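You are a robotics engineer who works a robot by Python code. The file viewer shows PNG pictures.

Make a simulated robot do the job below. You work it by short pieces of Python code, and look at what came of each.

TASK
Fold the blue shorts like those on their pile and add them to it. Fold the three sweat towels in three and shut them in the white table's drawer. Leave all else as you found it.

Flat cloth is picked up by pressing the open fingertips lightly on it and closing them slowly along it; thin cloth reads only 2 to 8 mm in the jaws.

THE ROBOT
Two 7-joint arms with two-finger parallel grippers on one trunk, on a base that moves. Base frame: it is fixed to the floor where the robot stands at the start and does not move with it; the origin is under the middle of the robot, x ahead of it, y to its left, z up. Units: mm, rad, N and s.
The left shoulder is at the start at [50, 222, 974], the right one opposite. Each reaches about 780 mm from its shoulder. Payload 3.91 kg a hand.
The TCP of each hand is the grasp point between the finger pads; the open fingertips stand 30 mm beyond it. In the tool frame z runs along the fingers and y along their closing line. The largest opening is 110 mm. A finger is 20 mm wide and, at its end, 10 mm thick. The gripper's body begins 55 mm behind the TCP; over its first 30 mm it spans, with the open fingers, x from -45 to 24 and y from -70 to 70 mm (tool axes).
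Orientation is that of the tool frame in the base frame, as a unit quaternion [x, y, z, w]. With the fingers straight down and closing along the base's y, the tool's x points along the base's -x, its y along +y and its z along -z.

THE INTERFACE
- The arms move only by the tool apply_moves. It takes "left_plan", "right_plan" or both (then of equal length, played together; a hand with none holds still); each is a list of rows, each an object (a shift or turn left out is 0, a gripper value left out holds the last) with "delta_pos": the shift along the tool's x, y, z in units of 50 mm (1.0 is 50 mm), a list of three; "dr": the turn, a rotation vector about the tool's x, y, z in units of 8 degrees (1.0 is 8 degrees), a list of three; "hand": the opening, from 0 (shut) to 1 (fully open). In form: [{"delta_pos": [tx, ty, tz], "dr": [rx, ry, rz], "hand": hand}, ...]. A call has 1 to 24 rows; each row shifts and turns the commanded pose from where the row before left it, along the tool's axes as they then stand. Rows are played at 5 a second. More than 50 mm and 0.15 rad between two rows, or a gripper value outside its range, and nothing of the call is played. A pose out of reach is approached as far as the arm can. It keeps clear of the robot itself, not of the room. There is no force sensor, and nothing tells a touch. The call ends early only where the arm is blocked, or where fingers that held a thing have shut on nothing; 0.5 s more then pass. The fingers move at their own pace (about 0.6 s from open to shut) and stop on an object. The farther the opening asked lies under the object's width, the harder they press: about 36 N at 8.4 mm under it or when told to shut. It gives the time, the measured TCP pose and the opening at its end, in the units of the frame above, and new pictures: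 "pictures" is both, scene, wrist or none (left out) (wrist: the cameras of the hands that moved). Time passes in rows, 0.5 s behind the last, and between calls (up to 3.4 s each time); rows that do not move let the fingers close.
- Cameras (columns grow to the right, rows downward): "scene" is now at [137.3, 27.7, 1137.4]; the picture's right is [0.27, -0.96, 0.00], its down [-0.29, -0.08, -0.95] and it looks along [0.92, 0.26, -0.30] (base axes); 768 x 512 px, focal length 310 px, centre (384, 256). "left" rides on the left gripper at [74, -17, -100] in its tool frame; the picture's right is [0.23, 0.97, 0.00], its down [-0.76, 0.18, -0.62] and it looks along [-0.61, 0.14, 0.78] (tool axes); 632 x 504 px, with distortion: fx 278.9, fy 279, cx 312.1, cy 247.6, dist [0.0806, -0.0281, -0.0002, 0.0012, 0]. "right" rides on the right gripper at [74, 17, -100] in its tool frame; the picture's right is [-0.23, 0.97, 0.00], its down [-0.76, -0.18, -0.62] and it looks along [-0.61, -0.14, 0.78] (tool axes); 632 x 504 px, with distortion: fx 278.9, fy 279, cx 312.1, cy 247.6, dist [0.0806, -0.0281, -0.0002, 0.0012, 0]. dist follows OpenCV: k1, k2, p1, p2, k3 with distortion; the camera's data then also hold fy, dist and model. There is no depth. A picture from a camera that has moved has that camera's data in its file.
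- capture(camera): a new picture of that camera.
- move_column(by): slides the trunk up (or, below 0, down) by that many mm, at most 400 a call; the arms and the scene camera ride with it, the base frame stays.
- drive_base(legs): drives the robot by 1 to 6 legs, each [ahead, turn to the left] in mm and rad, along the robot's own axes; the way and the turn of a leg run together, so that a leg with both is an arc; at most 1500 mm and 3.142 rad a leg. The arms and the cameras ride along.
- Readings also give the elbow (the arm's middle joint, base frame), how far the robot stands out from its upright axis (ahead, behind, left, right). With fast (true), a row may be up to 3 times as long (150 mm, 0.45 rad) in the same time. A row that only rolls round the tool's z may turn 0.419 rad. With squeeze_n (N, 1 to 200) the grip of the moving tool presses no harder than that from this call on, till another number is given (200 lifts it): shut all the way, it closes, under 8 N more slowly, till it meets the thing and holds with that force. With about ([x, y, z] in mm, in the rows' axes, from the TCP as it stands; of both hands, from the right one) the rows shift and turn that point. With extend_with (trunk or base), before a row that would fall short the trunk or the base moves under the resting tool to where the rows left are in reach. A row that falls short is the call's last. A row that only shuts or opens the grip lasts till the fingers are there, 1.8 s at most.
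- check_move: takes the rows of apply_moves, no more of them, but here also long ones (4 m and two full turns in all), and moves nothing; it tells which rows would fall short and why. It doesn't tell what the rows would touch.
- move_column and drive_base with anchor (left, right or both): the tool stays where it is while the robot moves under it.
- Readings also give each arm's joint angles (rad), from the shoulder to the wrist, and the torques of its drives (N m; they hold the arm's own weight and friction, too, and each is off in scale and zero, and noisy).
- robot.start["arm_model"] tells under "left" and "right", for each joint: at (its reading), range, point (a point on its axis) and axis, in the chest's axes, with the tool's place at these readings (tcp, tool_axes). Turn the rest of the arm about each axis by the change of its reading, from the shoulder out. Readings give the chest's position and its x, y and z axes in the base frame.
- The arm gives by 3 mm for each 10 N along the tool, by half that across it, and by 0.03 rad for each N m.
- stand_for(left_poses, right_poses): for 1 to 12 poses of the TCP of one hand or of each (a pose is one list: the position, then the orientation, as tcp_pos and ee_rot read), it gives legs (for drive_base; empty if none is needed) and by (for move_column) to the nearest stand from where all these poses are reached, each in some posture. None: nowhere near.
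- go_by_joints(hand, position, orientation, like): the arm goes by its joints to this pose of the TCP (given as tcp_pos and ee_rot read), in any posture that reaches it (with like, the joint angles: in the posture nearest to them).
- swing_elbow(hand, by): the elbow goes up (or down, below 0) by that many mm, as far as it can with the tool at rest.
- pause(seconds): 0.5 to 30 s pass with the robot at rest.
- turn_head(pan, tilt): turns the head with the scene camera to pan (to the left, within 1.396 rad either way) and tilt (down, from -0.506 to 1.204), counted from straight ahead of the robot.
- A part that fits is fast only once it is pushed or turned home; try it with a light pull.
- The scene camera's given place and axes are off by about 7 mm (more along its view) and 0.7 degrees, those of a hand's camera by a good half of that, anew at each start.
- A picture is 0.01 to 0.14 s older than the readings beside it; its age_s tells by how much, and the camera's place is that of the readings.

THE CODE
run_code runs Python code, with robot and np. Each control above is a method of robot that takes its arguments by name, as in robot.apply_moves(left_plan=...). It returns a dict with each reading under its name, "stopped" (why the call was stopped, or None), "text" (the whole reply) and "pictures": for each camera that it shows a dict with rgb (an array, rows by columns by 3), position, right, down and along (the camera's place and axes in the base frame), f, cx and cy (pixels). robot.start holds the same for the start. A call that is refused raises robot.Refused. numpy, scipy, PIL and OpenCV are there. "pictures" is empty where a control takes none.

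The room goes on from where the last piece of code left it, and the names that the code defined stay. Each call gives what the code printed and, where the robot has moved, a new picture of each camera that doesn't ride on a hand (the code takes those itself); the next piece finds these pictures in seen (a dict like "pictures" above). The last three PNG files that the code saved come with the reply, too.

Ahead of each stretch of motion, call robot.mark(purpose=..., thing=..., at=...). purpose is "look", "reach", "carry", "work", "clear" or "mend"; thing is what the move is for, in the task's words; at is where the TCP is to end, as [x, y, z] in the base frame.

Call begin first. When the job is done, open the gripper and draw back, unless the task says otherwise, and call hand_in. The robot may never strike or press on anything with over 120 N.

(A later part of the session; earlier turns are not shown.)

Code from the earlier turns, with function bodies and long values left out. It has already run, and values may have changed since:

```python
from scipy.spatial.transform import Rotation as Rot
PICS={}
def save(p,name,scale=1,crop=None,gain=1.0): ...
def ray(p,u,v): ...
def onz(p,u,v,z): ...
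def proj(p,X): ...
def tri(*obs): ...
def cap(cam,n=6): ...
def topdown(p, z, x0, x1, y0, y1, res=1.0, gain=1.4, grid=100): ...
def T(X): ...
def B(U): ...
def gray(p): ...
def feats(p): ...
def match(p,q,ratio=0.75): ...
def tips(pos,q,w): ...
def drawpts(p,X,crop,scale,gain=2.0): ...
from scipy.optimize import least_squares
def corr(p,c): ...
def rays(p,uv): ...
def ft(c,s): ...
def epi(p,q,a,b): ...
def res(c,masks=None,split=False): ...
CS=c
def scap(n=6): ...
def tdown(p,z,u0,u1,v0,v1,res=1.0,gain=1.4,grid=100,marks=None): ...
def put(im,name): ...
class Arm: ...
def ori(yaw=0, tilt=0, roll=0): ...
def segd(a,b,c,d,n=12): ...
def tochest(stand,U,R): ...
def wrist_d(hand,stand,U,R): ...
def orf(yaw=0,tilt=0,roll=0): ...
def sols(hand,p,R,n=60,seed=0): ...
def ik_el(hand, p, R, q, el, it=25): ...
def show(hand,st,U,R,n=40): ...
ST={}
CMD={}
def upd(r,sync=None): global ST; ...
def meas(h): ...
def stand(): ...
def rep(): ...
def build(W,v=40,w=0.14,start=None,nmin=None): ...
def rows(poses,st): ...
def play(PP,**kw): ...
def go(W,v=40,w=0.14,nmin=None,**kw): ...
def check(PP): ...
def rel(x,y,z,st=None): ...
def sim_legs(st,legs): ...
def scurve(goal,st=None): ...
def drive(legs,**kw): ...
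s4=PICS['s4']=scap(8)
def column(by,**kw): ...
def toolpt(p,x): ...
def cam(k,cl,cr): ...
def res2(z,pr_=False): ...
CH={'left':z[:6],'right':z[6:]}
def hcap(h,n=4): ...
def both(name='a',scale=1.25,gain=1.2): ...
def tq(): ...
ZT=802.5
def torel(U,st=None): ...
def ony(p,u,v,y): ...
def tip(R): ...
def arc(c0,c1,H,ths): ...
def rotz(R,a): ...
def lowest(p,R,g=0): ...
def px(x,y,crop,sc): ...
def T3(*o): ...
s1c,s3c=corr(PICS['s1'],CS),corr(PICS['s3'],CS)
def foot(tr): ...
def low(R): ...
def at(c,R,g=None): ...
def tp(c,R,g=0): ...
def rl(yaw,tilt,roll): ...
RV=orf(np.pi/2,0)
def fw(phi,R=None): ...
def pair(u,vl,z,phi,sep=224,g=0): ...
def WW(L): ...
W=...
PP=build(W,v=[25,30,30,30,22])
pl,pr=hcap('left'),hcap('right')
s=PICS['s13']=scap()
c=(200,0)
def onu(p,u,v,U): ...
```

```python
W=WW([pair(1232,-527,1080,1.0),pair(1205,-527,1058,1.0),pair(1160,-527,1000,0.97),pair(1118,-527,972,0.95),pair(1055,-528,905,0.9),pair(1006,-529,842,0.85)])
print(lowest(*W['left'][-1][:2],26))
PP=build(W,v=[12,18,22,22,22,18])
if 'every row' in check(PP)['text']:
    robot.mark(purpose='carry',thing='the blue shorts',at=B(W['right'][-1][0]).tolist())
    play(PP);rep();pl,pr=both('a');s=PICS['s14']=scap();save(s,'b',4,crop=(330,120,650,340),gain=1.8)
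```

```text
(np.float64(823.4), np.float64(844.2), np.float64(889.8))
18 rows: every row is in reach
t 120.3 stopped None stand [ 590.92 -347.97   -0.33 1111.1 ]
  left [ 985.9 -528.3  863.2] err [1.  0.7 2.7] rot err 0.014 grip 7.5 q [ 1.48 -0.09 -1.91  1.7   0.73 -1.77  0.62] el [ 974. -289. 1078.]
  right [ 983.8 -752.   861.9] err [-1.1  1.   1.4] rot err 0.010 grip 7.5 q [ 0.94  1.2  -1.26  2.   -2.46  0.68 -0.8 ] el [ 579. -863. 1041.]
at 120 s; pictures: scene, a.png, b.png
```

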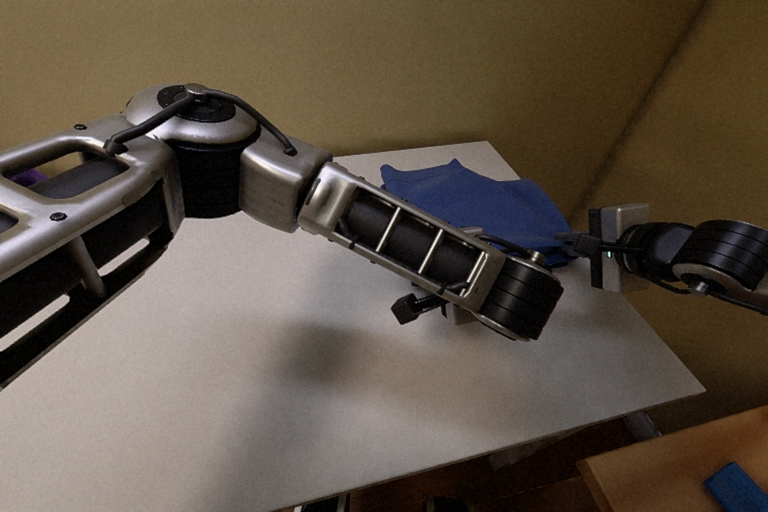

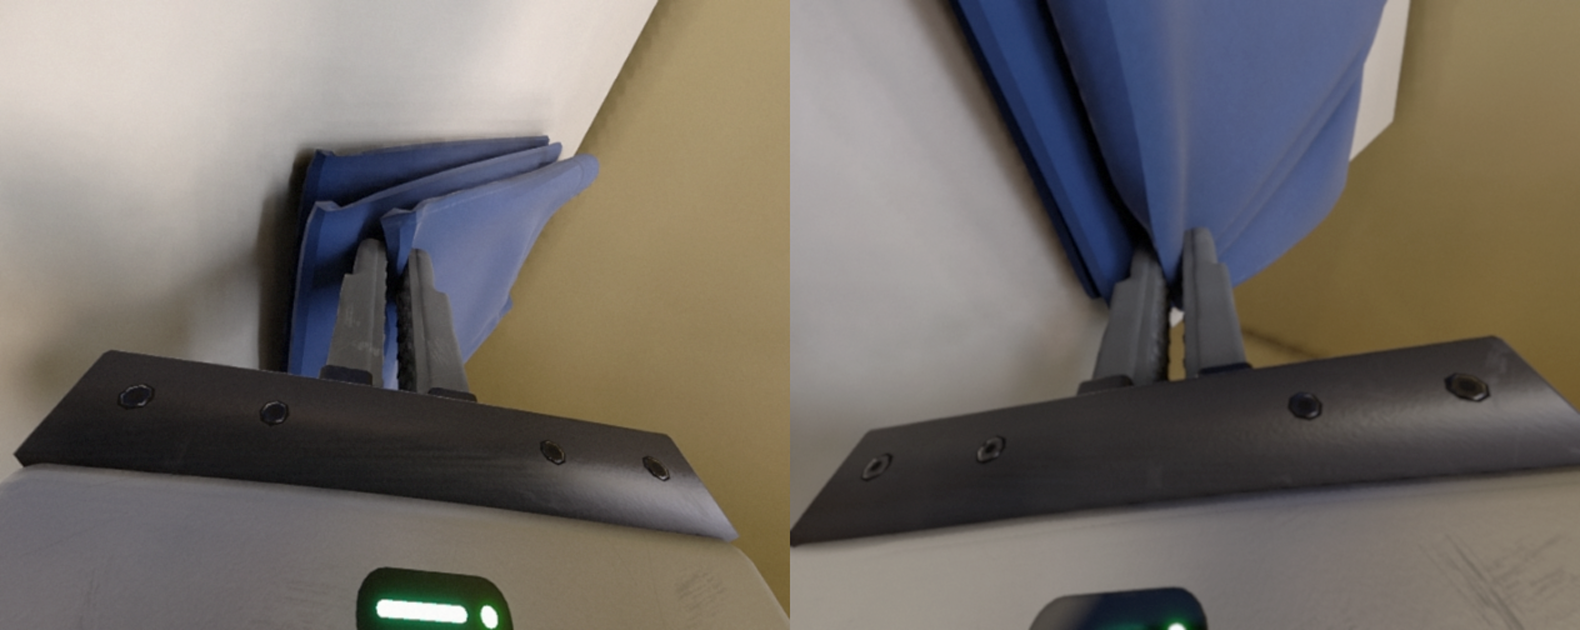

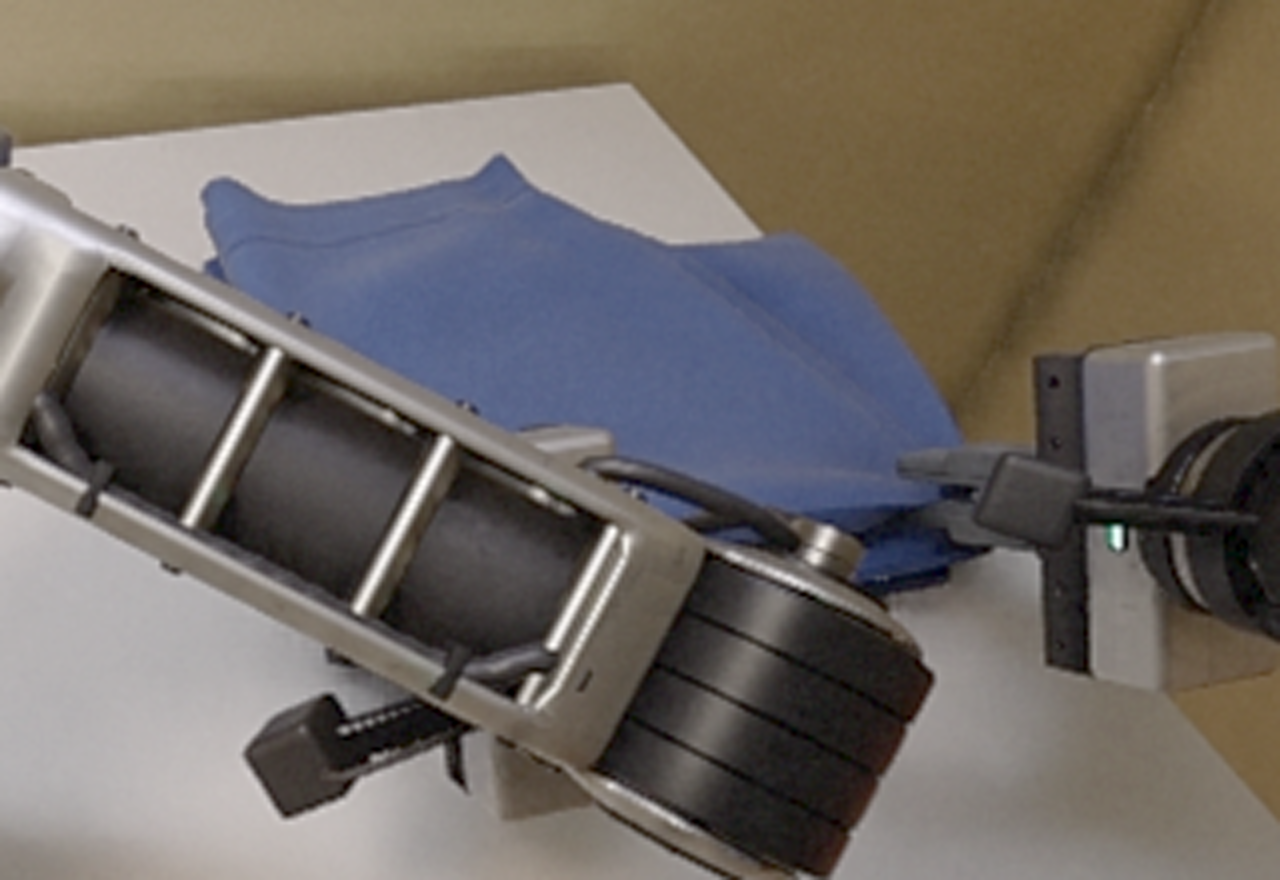

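```python
pL,pR=CMD['left'][0],CMD['right'][0]
PP=build({'left':[(pL+[-2,0,9],None,26),(pL+[-42,0,22],None,28),((950,-420,950),fw(0.6,orf(1.3,0)),35),((1000,-170,980),orf(0.6,0.4),45)],
          'right':[(pR+[-2,0,9],None,26),(pR+[-42,0,22],None,28),((925,-730,935),fw(0.7),35),((890,-700,970),fw(0.5,orf(1.3,0)),45)]},v=[10,15,35,40],nmin=[2,1,1,1])
if 'every row' in check(PP)['text']:
    robot.mark(purpose='clear',thing='the blue shorts',at=B([1000,-170,980]).tolist())
    play(PP);rep();s=PICS['s15']=scap(8);save(s,'b',5,crop=(350,130,620,320),gain=1.8);put(tdown(s,835,900,1350,-900,-400,0.5,gain=1.8,grid=50),'c');both('a')
```

```text
15 rows: every row is in reach
t 124.0 stopped None stand [ 590.93 -348.07   -0.33 1110.3 ]
  left [1000.5 -169.2  980.6] err [0.5 0.8 0.6] rot err 0.002 grip 45.3 q [ 2.02  1.25 -1.85  2.43  1.42 -1.76 -1.08] el [ 898.   75. 1154.]
  right [ 889.9 -699.9  970.1] err [-0.1  0.1  0.1] rot err 0.005 grip 44.4 q [ 1.24  1.27 -1.09  2.34 -1.86  1.37 -0.58] el [ 572. -870. 1085.]
at 124 s; pictures: scene, b.png, c.png, a.png
```

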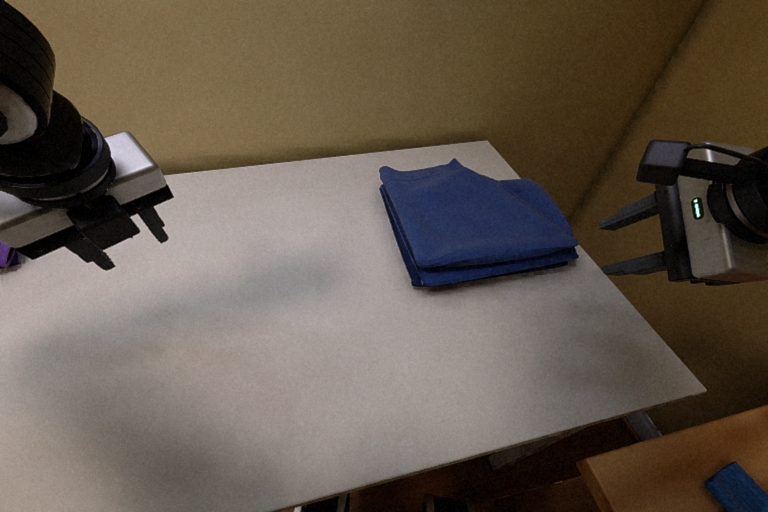

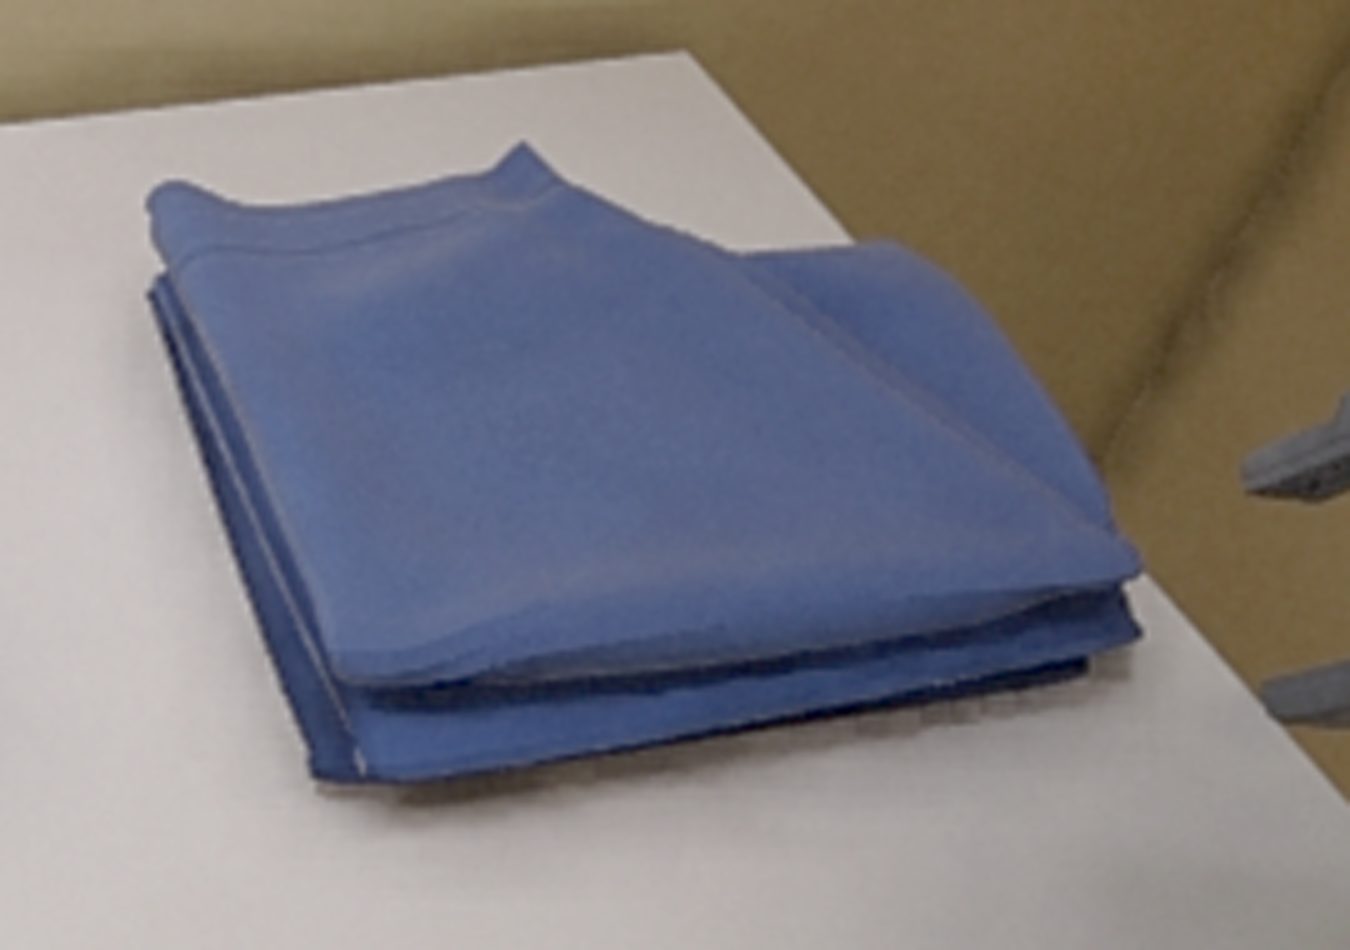

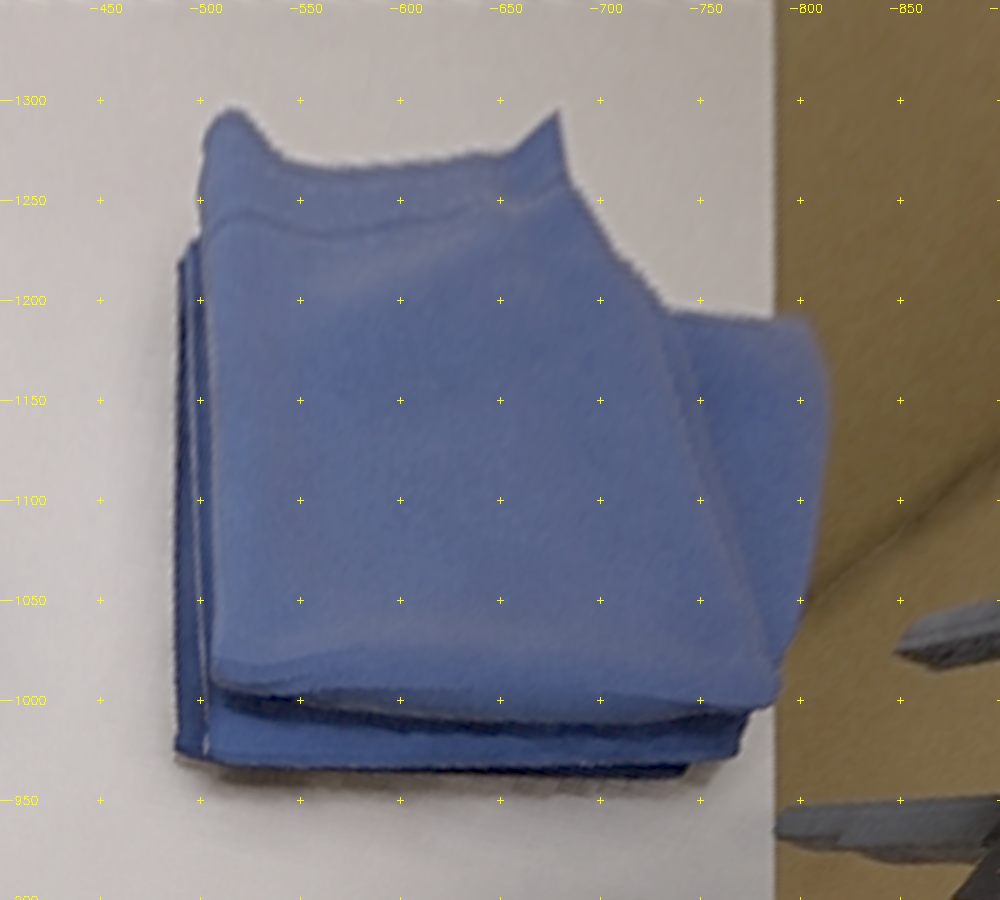

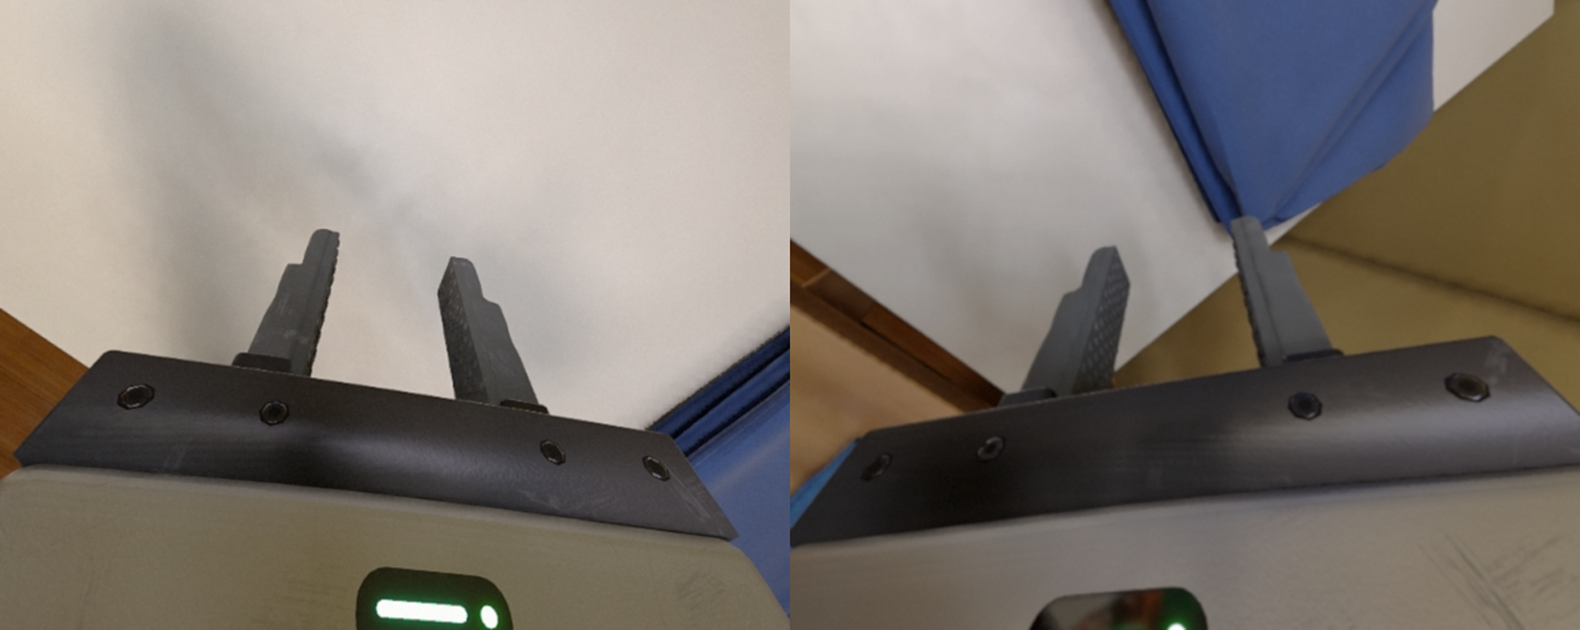

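```python
st=stand();goal=np.array([545,-250,0.35]);a=sim_legs(st,[[-300,0]])[-1]
z=least_squares(lambda z:sim_legs(st,[[z[0],0],[z[1],z[2]]])[-1][:2]-goal[:2],[-300,270,0.66],x_scale=[100,100,.1]).x
z=least_squares(lambda z:sim_legs(st,[[z[0],0],[z[1],0.7]])[-1][:2]-goal[:2],[-300,270],x_scale=[100,100]).x
l=[[float(z[0]),0.0],[float(z[1]),0.7],[0,0.6]];print(l,sim_legs(st,l)[[20,40,60]])
robot.mark(purpose='reach',thing="the white table's drawer",at=B([480,190,980]).tolist())
r=drive(l)
upd(robot.turn_head(pan=-0.2,tilt=0.7))
s=PICS['s16']=scap(8);save(s,'a',2,gain=1.4)
```

```text
[[-288.8647212948341, 0.0], [232.2811087498483, 0.7], [0, 0.6]] [[ 317.48 -254.99   -0.33]
 [ 545.   -250.      0.37]
 [ 545.   -250.      0.97]]
t 129.6 stopped None stand [ 554.19 -248.45    0.96 1110.3 ]
  left [498.2 193.6 980.6] err [0. 0. 0.] rot err 0.000 grip 45.3 q [ 2.01  1.24 -1.84  2.43  1.42 -1.76 -1.07] el [ 236.  164. 1154.]
  right [976.  -60.9 970.2] err [0. 0. 0.] rot err 0.000 grip 44.4 q [ 1.24  1.27 -1.09  2.34 -1.86  1.38 -0.58] el [1051. -413. 1085.]
at 131 s; pictures: scene, a.png
```

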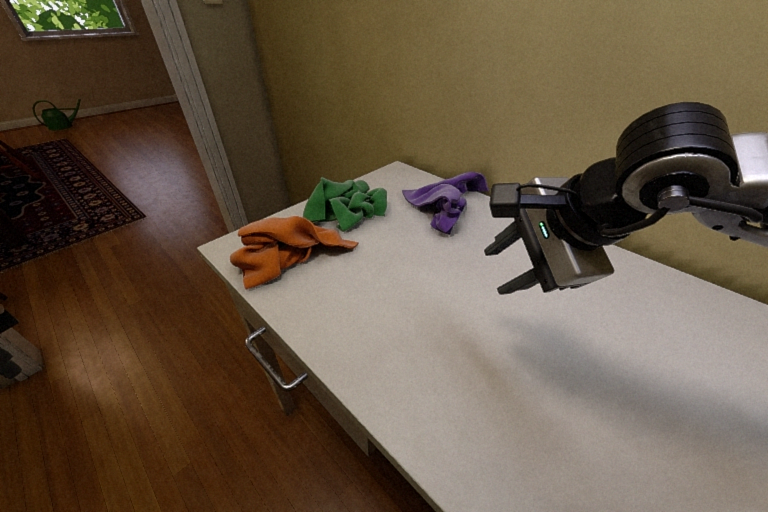

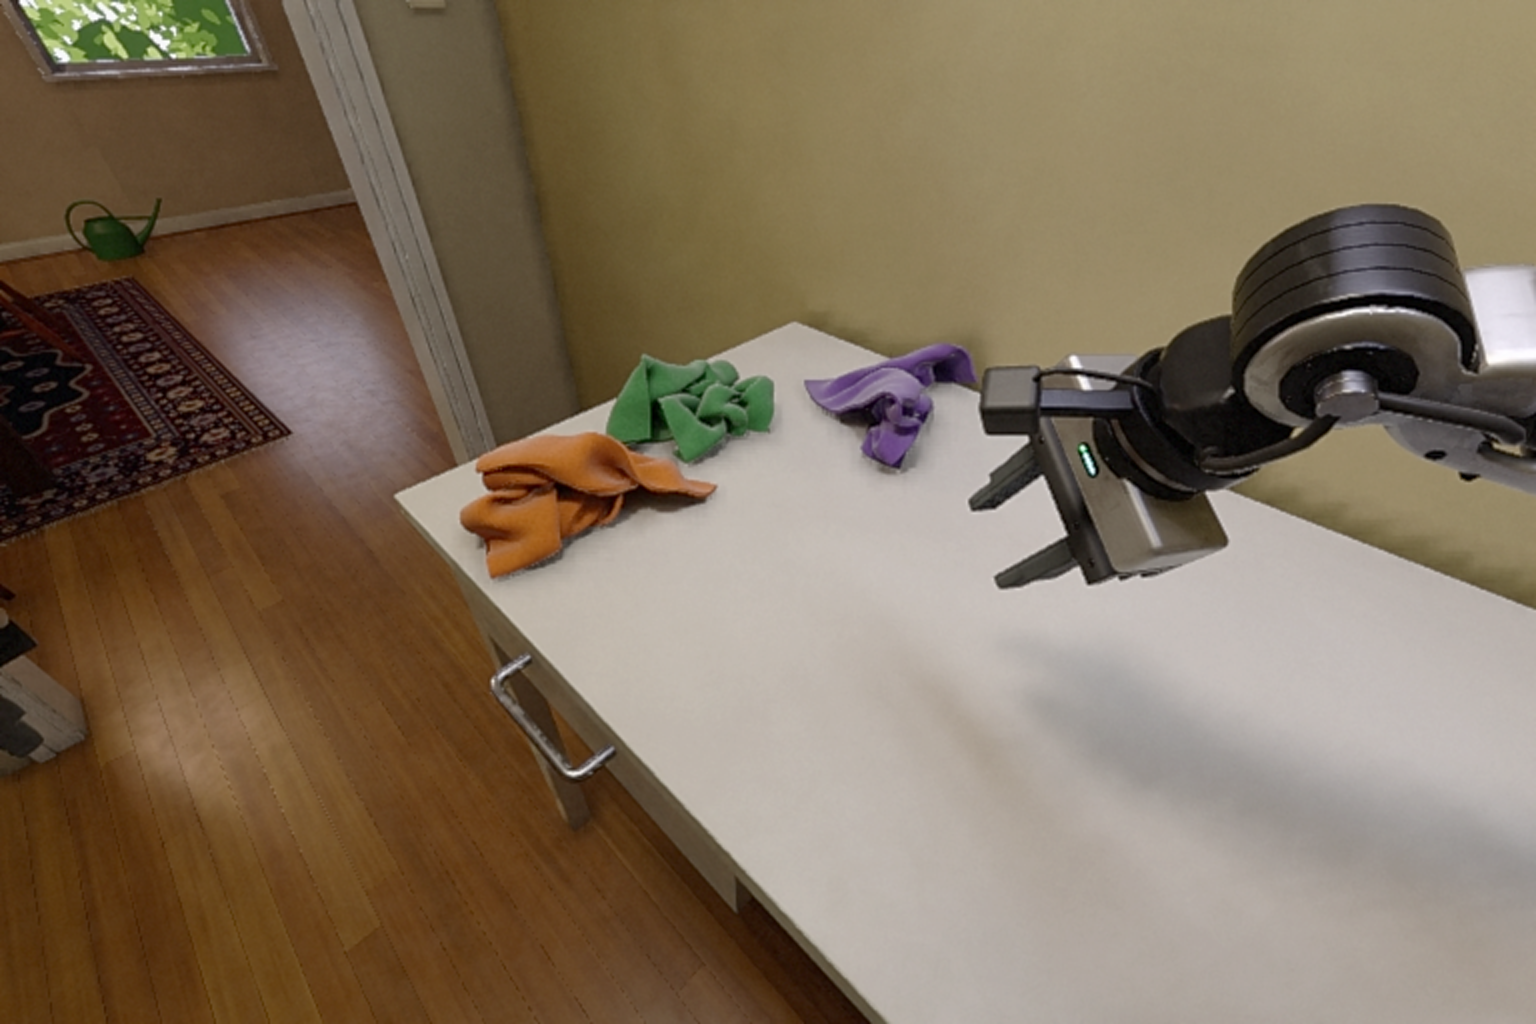

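```python
s16=PICS['s16']=scap(16)
save(s16,'a',8,crop=(220,160,400,300),gain=1.4)
save(s16,'b',10,crop=(390,160,500,245),gain=1.5)
save(s16,'c',8,crop=(235,315,325,400),gain=1.5)
s0c,s2c=corr(PICS['s0'],CS),corr(PICS['s2'],CS)
print('handle L',T3((s0c,380.5,348),(s1c,113.5,343),(s2c,249.5,357.5),(s3c,244.5,116),(s16,247,342)))
print('handle R',T3((s0c,441,361),(s1c,201,326),(s2c,304.5,353),(s3c,302.5,113),(s16,286.5,387)))
print('foot L',T3((s2c,253,343.5),(s3c,246,103),(s16,264,329)),'foot R',T3((s2c,305.5,342.5),(s3c,302.5,101.5),(s16,306,375.5)))
print('drawer BR',T3((s2c,362.5,355.5),(s3c,364.5,118.5),(s16,368,456)))
print('table FL',T(onz(s16,196.5,247.5,ZT)),T(onz(s16,397.5,161,ZT)))
```

```text
handle L (array([726.9, 282.8, 713.6]), array([1.9, 2.4, 0.5, 2.4, 3. ]))
handle R (array([726.9, 141.6, 717.3]), array([0.9, 3.3, 0.5, 1.9, 3.5]))
foot L (array([764.3, 280.6, 720.6]), array([2.7, 0.8, 3. ])) foot R (array([764.4, 142.4, 714.8]), array([1.3, 0.5, 1.8]))
drawer BR (array([765.8, -10.9, 647.1]), array([0.2, 0.1, 0.1]))
table FL [754.74 505.3  802.5 ] [1405.17  501.63  802.5 ]
at 131 s; pictures: a.png, b.png, c.png
```

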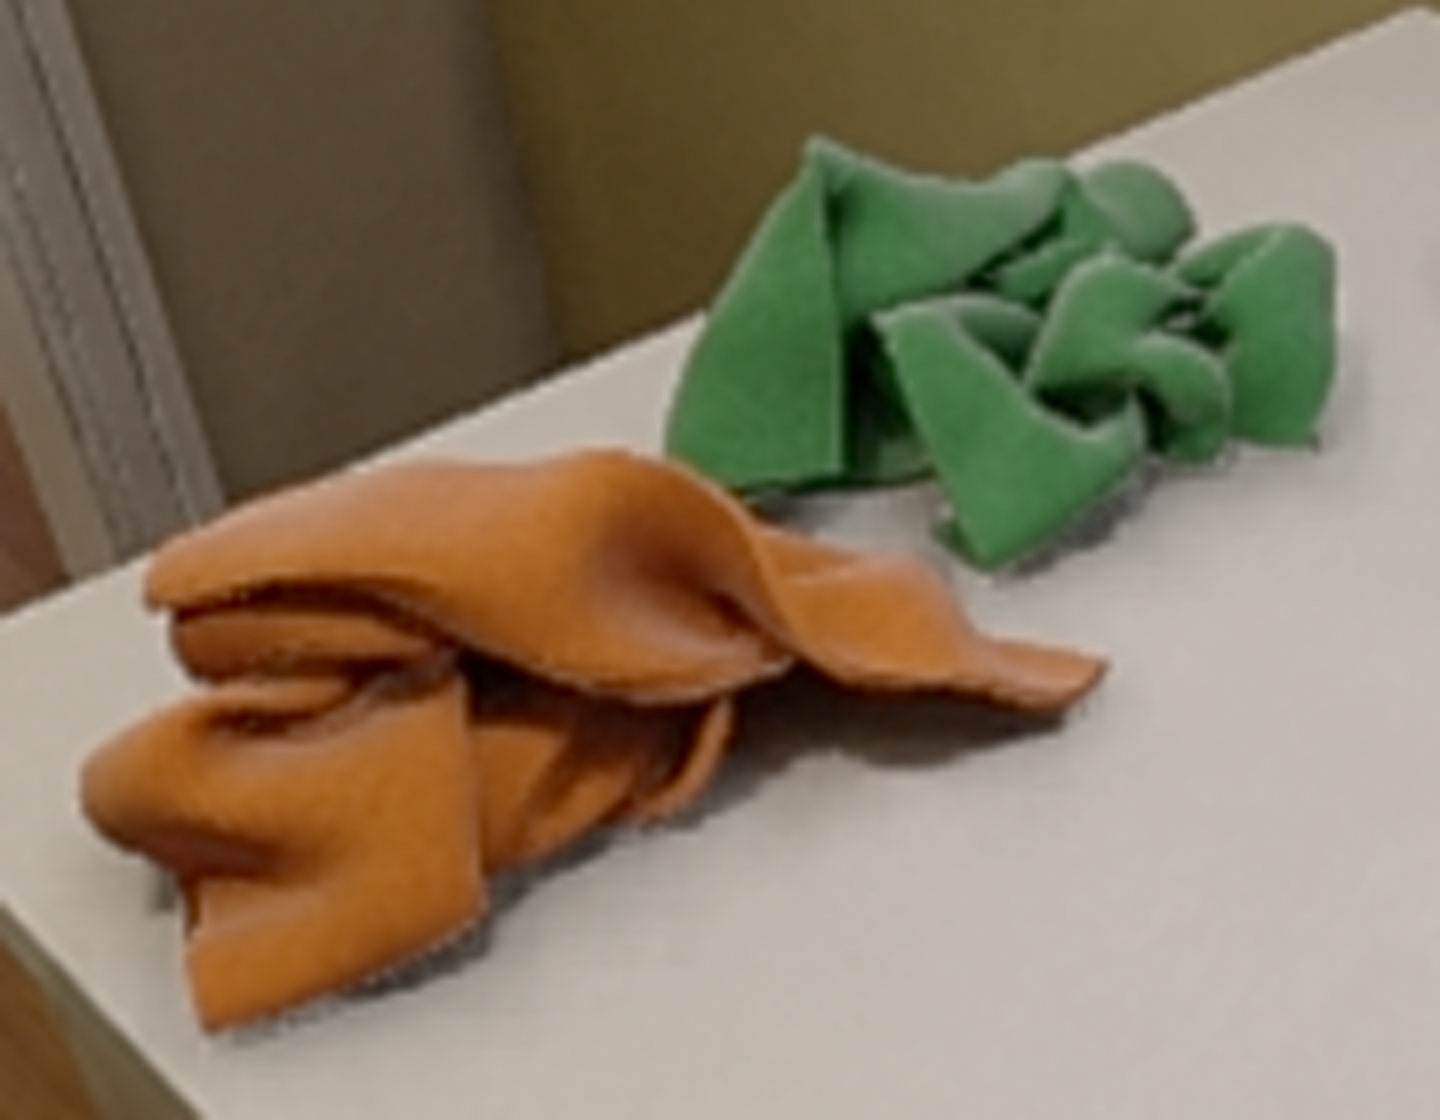

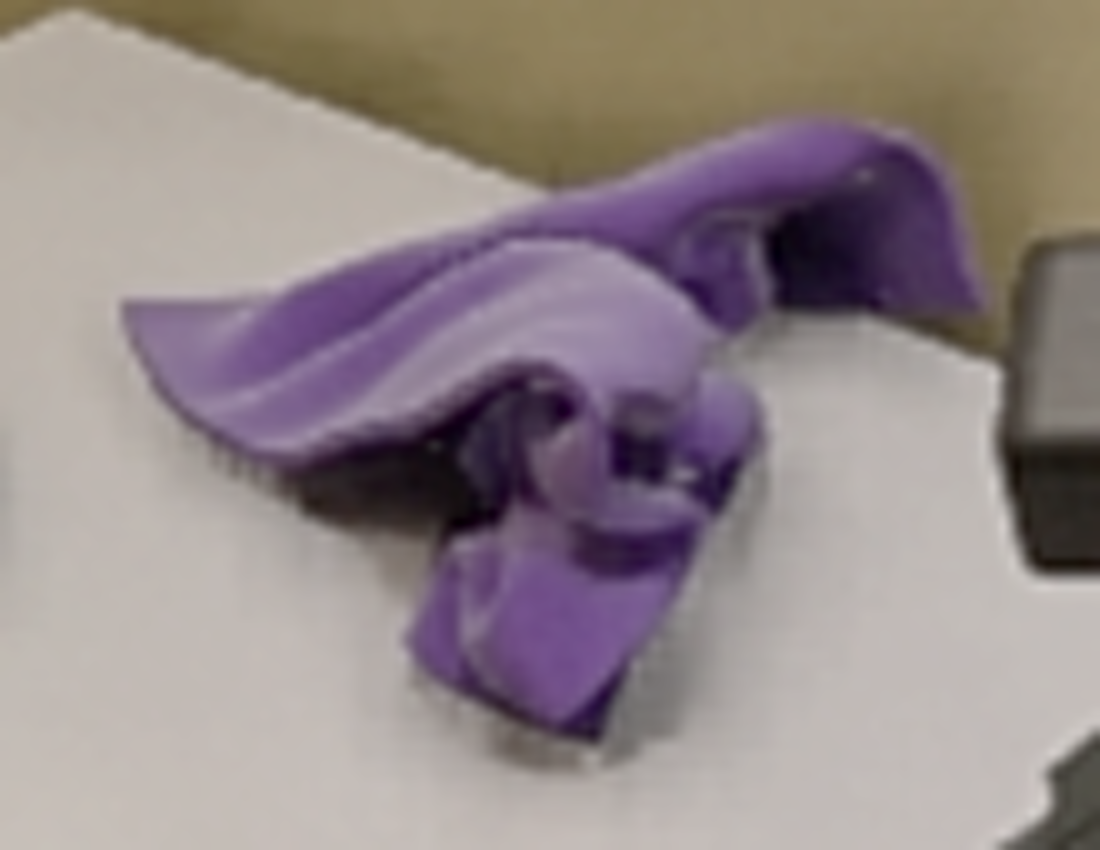

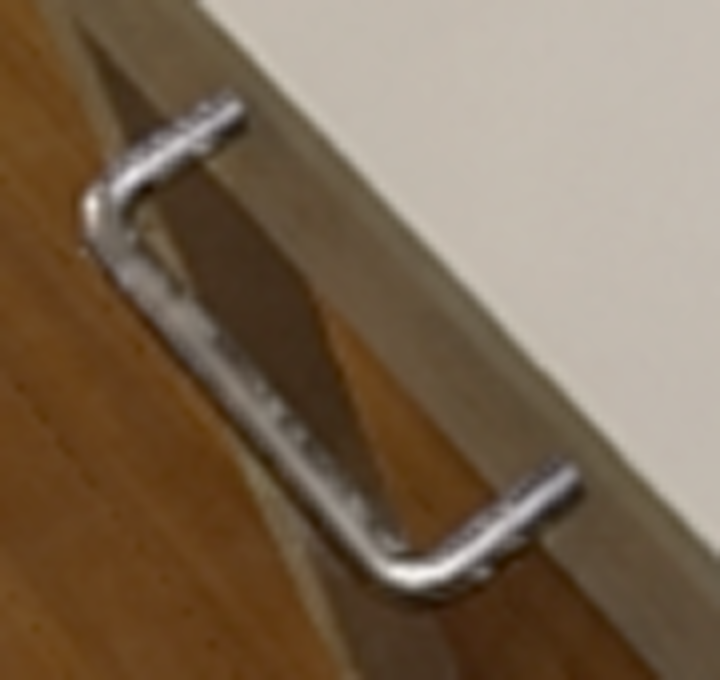

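```python
c=(220,160)
print('orange tip',T3((s16,*px(1108,662,c,8)),(s4,72.5,404.5),(corr(PICS['r2'],CH['right']),484.5,24)))
print('orange near',T3((s16,*px(210,1032,c,8)),(corr(PICS['r2'],CH['right']),238,50),(s3c,217,72)))
RD=fw(0.7);dD=RD[:,2];bar=np.array([722,212,715.5])
RO=orf(1.6,0.75)
PP=build({'left':[((570,205,880),fw(0.45,orf(1.7,0)),36),(bar-dD*75,RD,36)],'right':[((985,80,950),orf(1.9,0.65),45),((995,215,900),RO,45)]},v=35)
print(check(PP)['text'])
st0={'left':PP['left'][-1]}
PPx=build({'left':[(bar-dD*15,RD,36),(bar-dD*15-[350,0,0],RD,36)]},start=st0,v=45)
check({'left':PP['left']+PPx['left']})
```

```text
orange tip (array([1008.6,  265.4,  806.5]), array([0.2, 0.3, 0.4]))
orange near (array([768.3, 312.6, 803.7]), array([0.9, 0.8, 0.1]))
11 rows: every row is in reach
every row is in reach
31 rows: every row is in reach
at 131 s; pictures: scene
```

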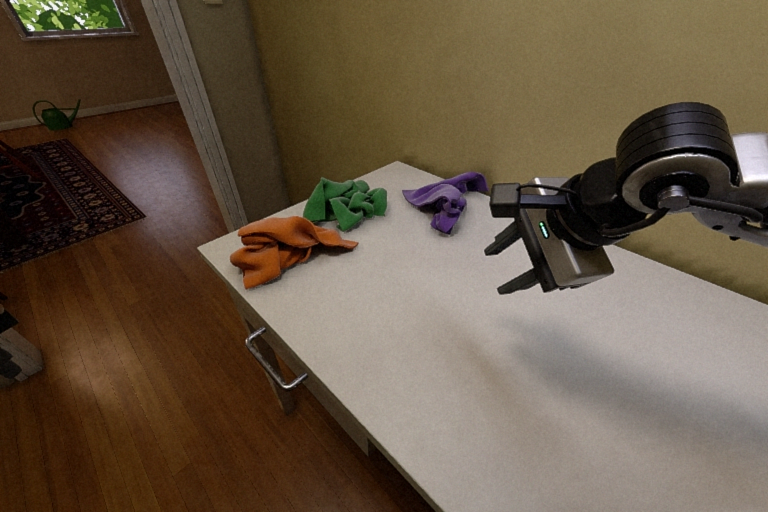

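```python
robot.mark(purpose='reach',thing="the white table's drawer",at=B(bar-dD*75).tolist())
play(PP);rep();pl,pr=hcap('left'),hcap('right');PICS['r17']=pr
put(drawpts(pl,B([[722,142,715.5],[722,212,715.5],[722,283,715.5],[765,142,715.5],[765,283,715.5]]),(0,0,632,504),1.5,1.2),'a');save(pr,'b',2,gain=1.1)
```

```text
t 133.5 stopped None stand [ 554.09 -248.46    0.96 1117.5 ]
  left [673.7 211.6 772.7] err [ 0.  -0.4 -0.2] rot err 0.004 grip 36.3 q [ 1.37  0.98 -2.01  1.85  1.21 -0.33 -1.51] el [ 307.  200. 1072.]
  right [994.7 215.6 900. ] err [-0.3  0.6  0. ] rot err 0.005 grip 44.4 q [ 1.15  0.49 -1.13  1.31 -2.04  0.94  0.09] el [1010. -201. 1015.]
at 134 s; pictures: scene, a.png, b.png
```

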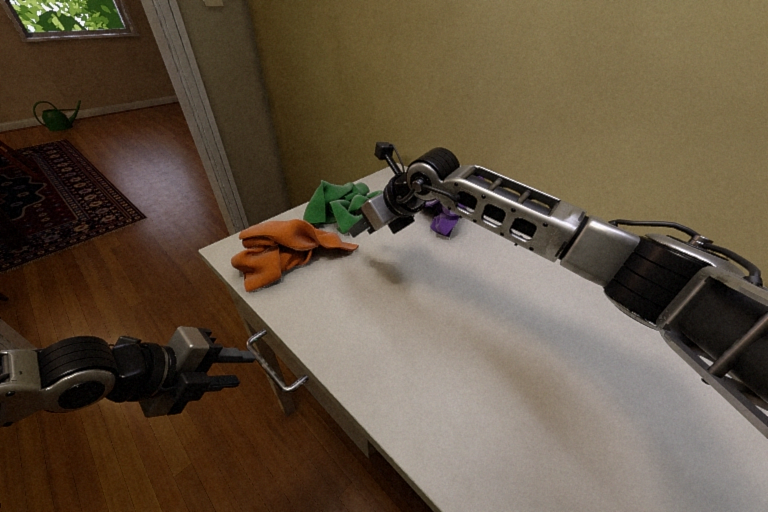

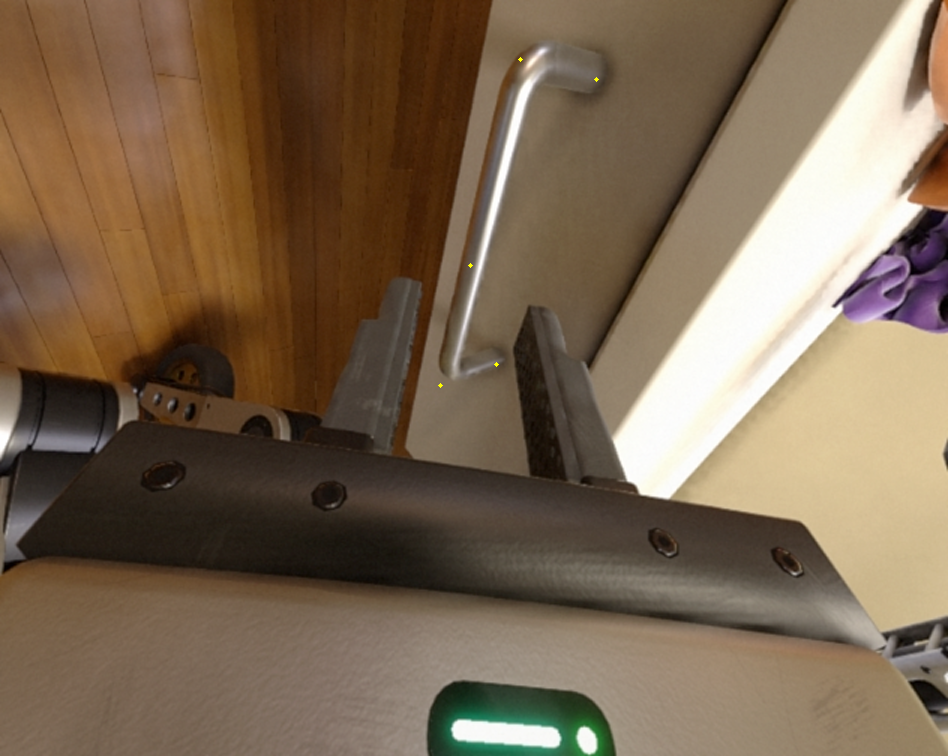

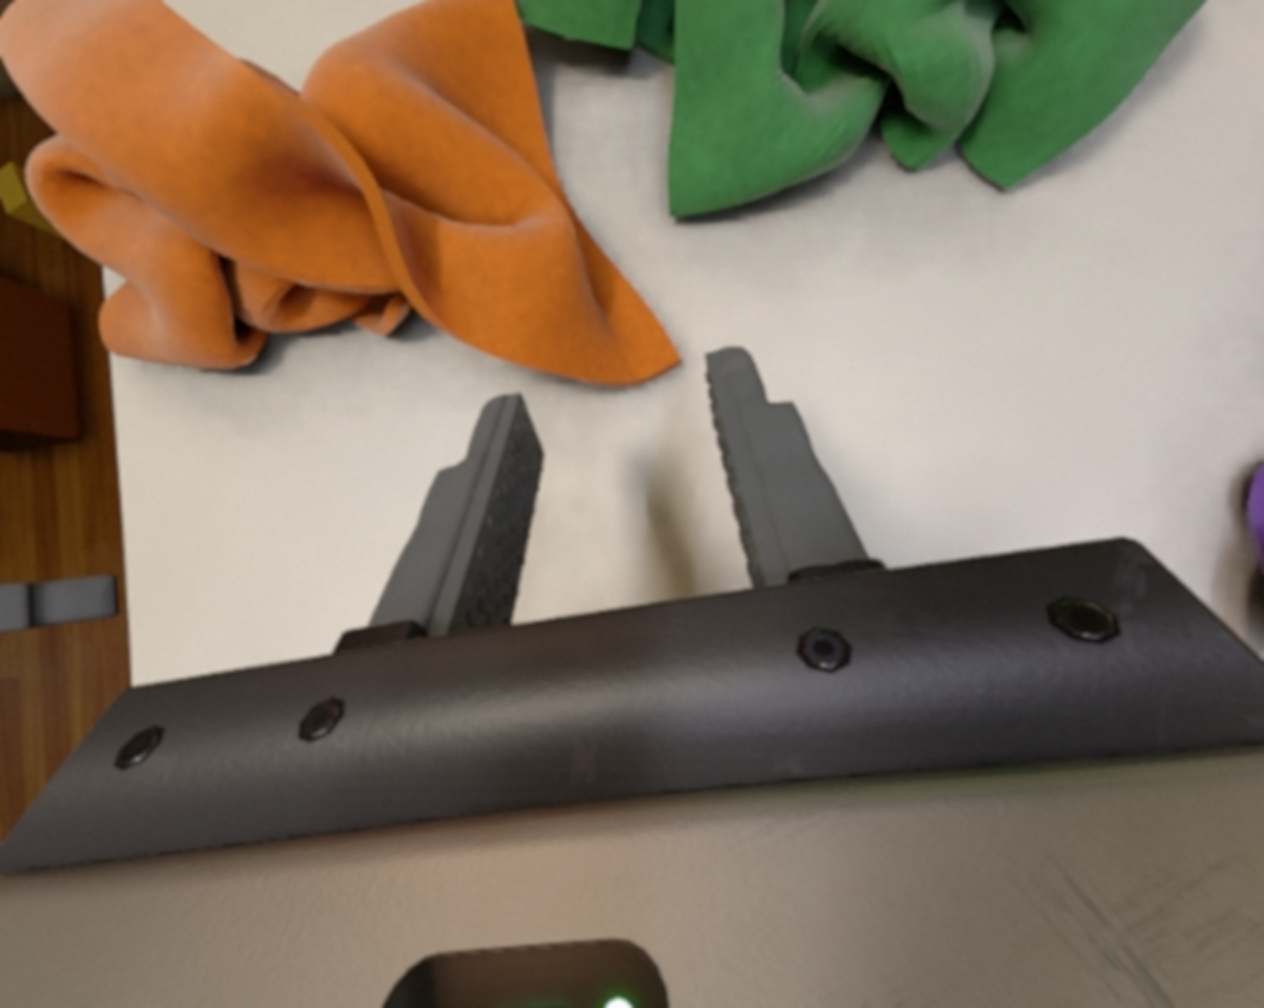

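```python
bar=np.array([725,212,716.])
robot.mark(purpose='reach',thing="the white table's drawer",at=B(bar-dD*15).tolist())
go({'left':[(bar-dD*15,RD,34),(None,None,0)]},v=[18,10],nmin=[1,1]);rep()
if ST['left_grip_width']>5:
    g0=CMD['left'][0].copy()
    robot.mark(purpose='work',thing="the white table's drawer",at=B(g0-[270,0,0]).tolist())
    go({'left':[(g0-[25,0,0],None,0),(g0-[270,0,0],None,0)]},v=[8,22]);rep();tq()
s=scap();save(s,'a',2,gain=1.6);pl=hcap('left');save(pl,'b',1.5)
```

```text
t 135.1 stopped None stand [ 554.09 -248.46    0.96 1117.5 ]
  left [715.3 212.7 727.7] err [-0.1  0.7  0.2] rot err 0.006 grip 11.7 q [ 1.25  0.79 -1.98  1.64  1.16 -0.28 -1.45] el [ 358.  205. 1041.]
  right [994.8 215.3 899.9] err [-0.2  0.3 -0.1] rot err 0.005 grip 44.4 q [ 1.15  0.49 -1.13  1.31 -2.04  0.94  0.09] el [1010. -201. 1015.]
t 139.5 stopped None stand [ 554.09 -248.46    0.96 1118.1 ]
  left [450.1 212.7 728.1] err [4.8 0.7 0.6] rot err 0.013 grip 11.7 q [-0.53  1.41 -0.25  1.83  2.16 -0.43 -2.98] el [ 155.   81. 1064.]
  right [995.3 215.5 899.3] err [ 0.3  0.5 -0.7] rot err 0.007 grip 44.4 q [ 1.15  0.49 -1.13  1.31 -2.04  0.94  0.09] el [1010. -201. 1015.]
left tq [1.23, 13.98, 1.71, -0.06, -0.51, -0.79, -0.25]
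right tq [16.16, 2.5, 5.52, 1.78, -0.24, -0.73, 0.0]
at 139 s; pictures: scene, a.png, b.png
```

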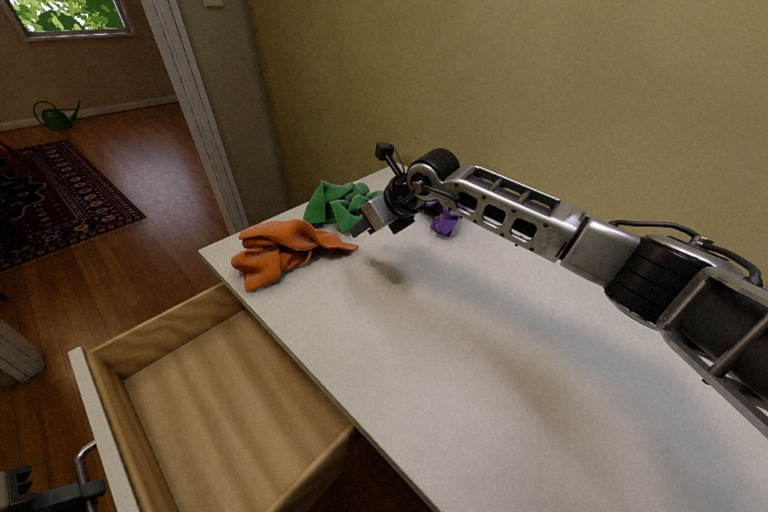

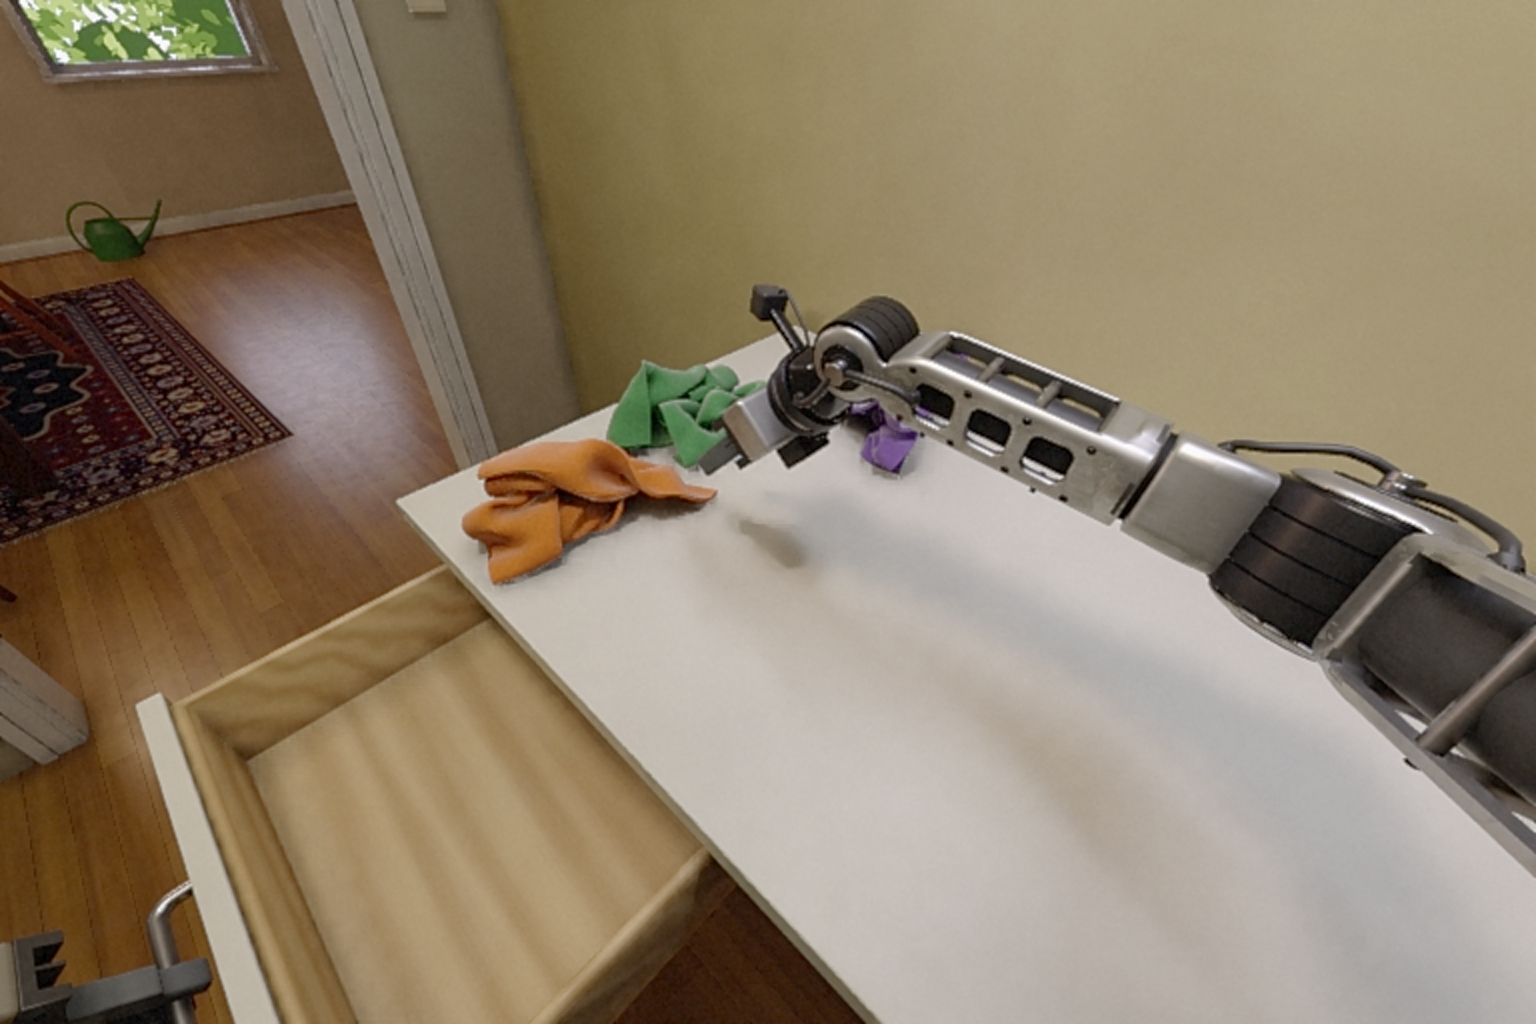

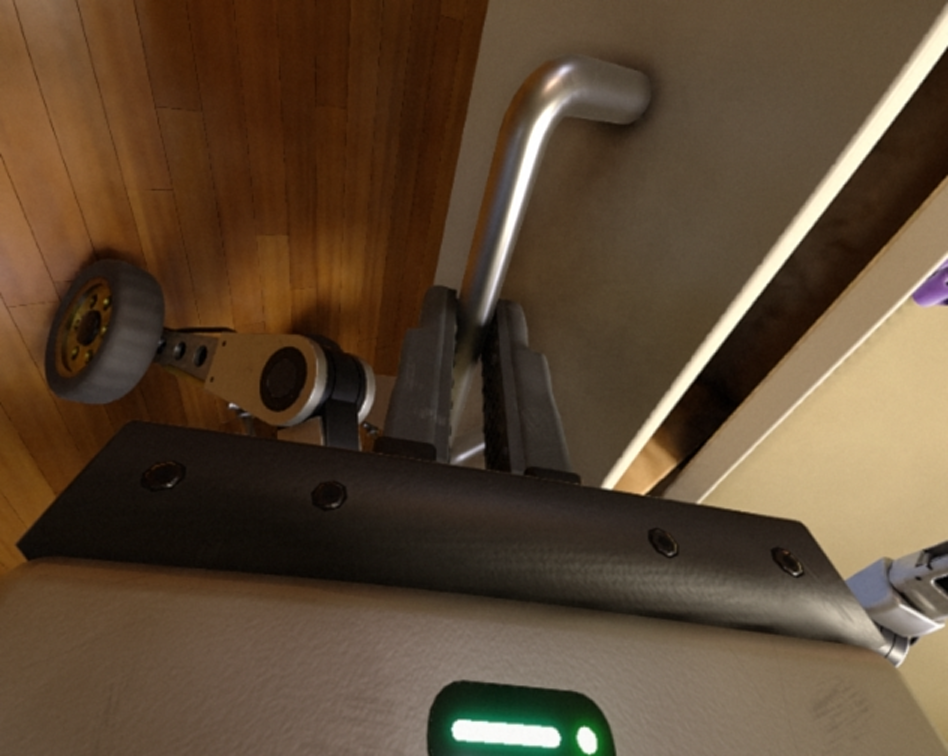

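```python
PICS['s18']=s
print('rim',[T(onz(s,u/2,v/2,z)).round().tolist() for u,v in [(185,708),(440,570),(700,850),(530,1020)] for z in (765,)])
print('panel top',[T(onz(s,u/2,v/2,z)).round().tolist() for u,v in [(137,705),(160,693)] for z in (770,775)])
print('floor',[T(onz(s,u/2,v/2,z)).round().tolist() for u,v in [(247,760),(490,620)] for z in (655,665,675)])
b1=bar-[270,0,0]
for phi in (0.7,0.4,0.15):
    R2=fw(phi);print(phi,end=' ');check(build({'left':[(b1-[70,0,0]-R2[:,2]*15,R2,0)]},v=15,w=0.1))
```

```text
rim [[529.0, 407.0, 765.0], [749.0, 412.0, 765.0], [754.0, 10.0, 765.0], [620.0, 11.0, 765.0]]
panel top [[503.0, 433.0, 770.0], [505.0, 426.0, 775.0], [519.0, 433.0, 770.0], [520.0, 427.0, 775.0]]
floor [[528.0, 425.0, 655.0], [530.0, 415.0, 665.0], [532.0, 406.0, 675.0], [777.0, 420.0, 655.0], [775.0, 410.0, 665.0], [772.0, 400.0, 675.0]]
0.7 5 rows: every row is in reach
0.4 5 rows: every row is in reach
0.15 6 rows: every row is in reach
at 139 s; pictures: scene
```

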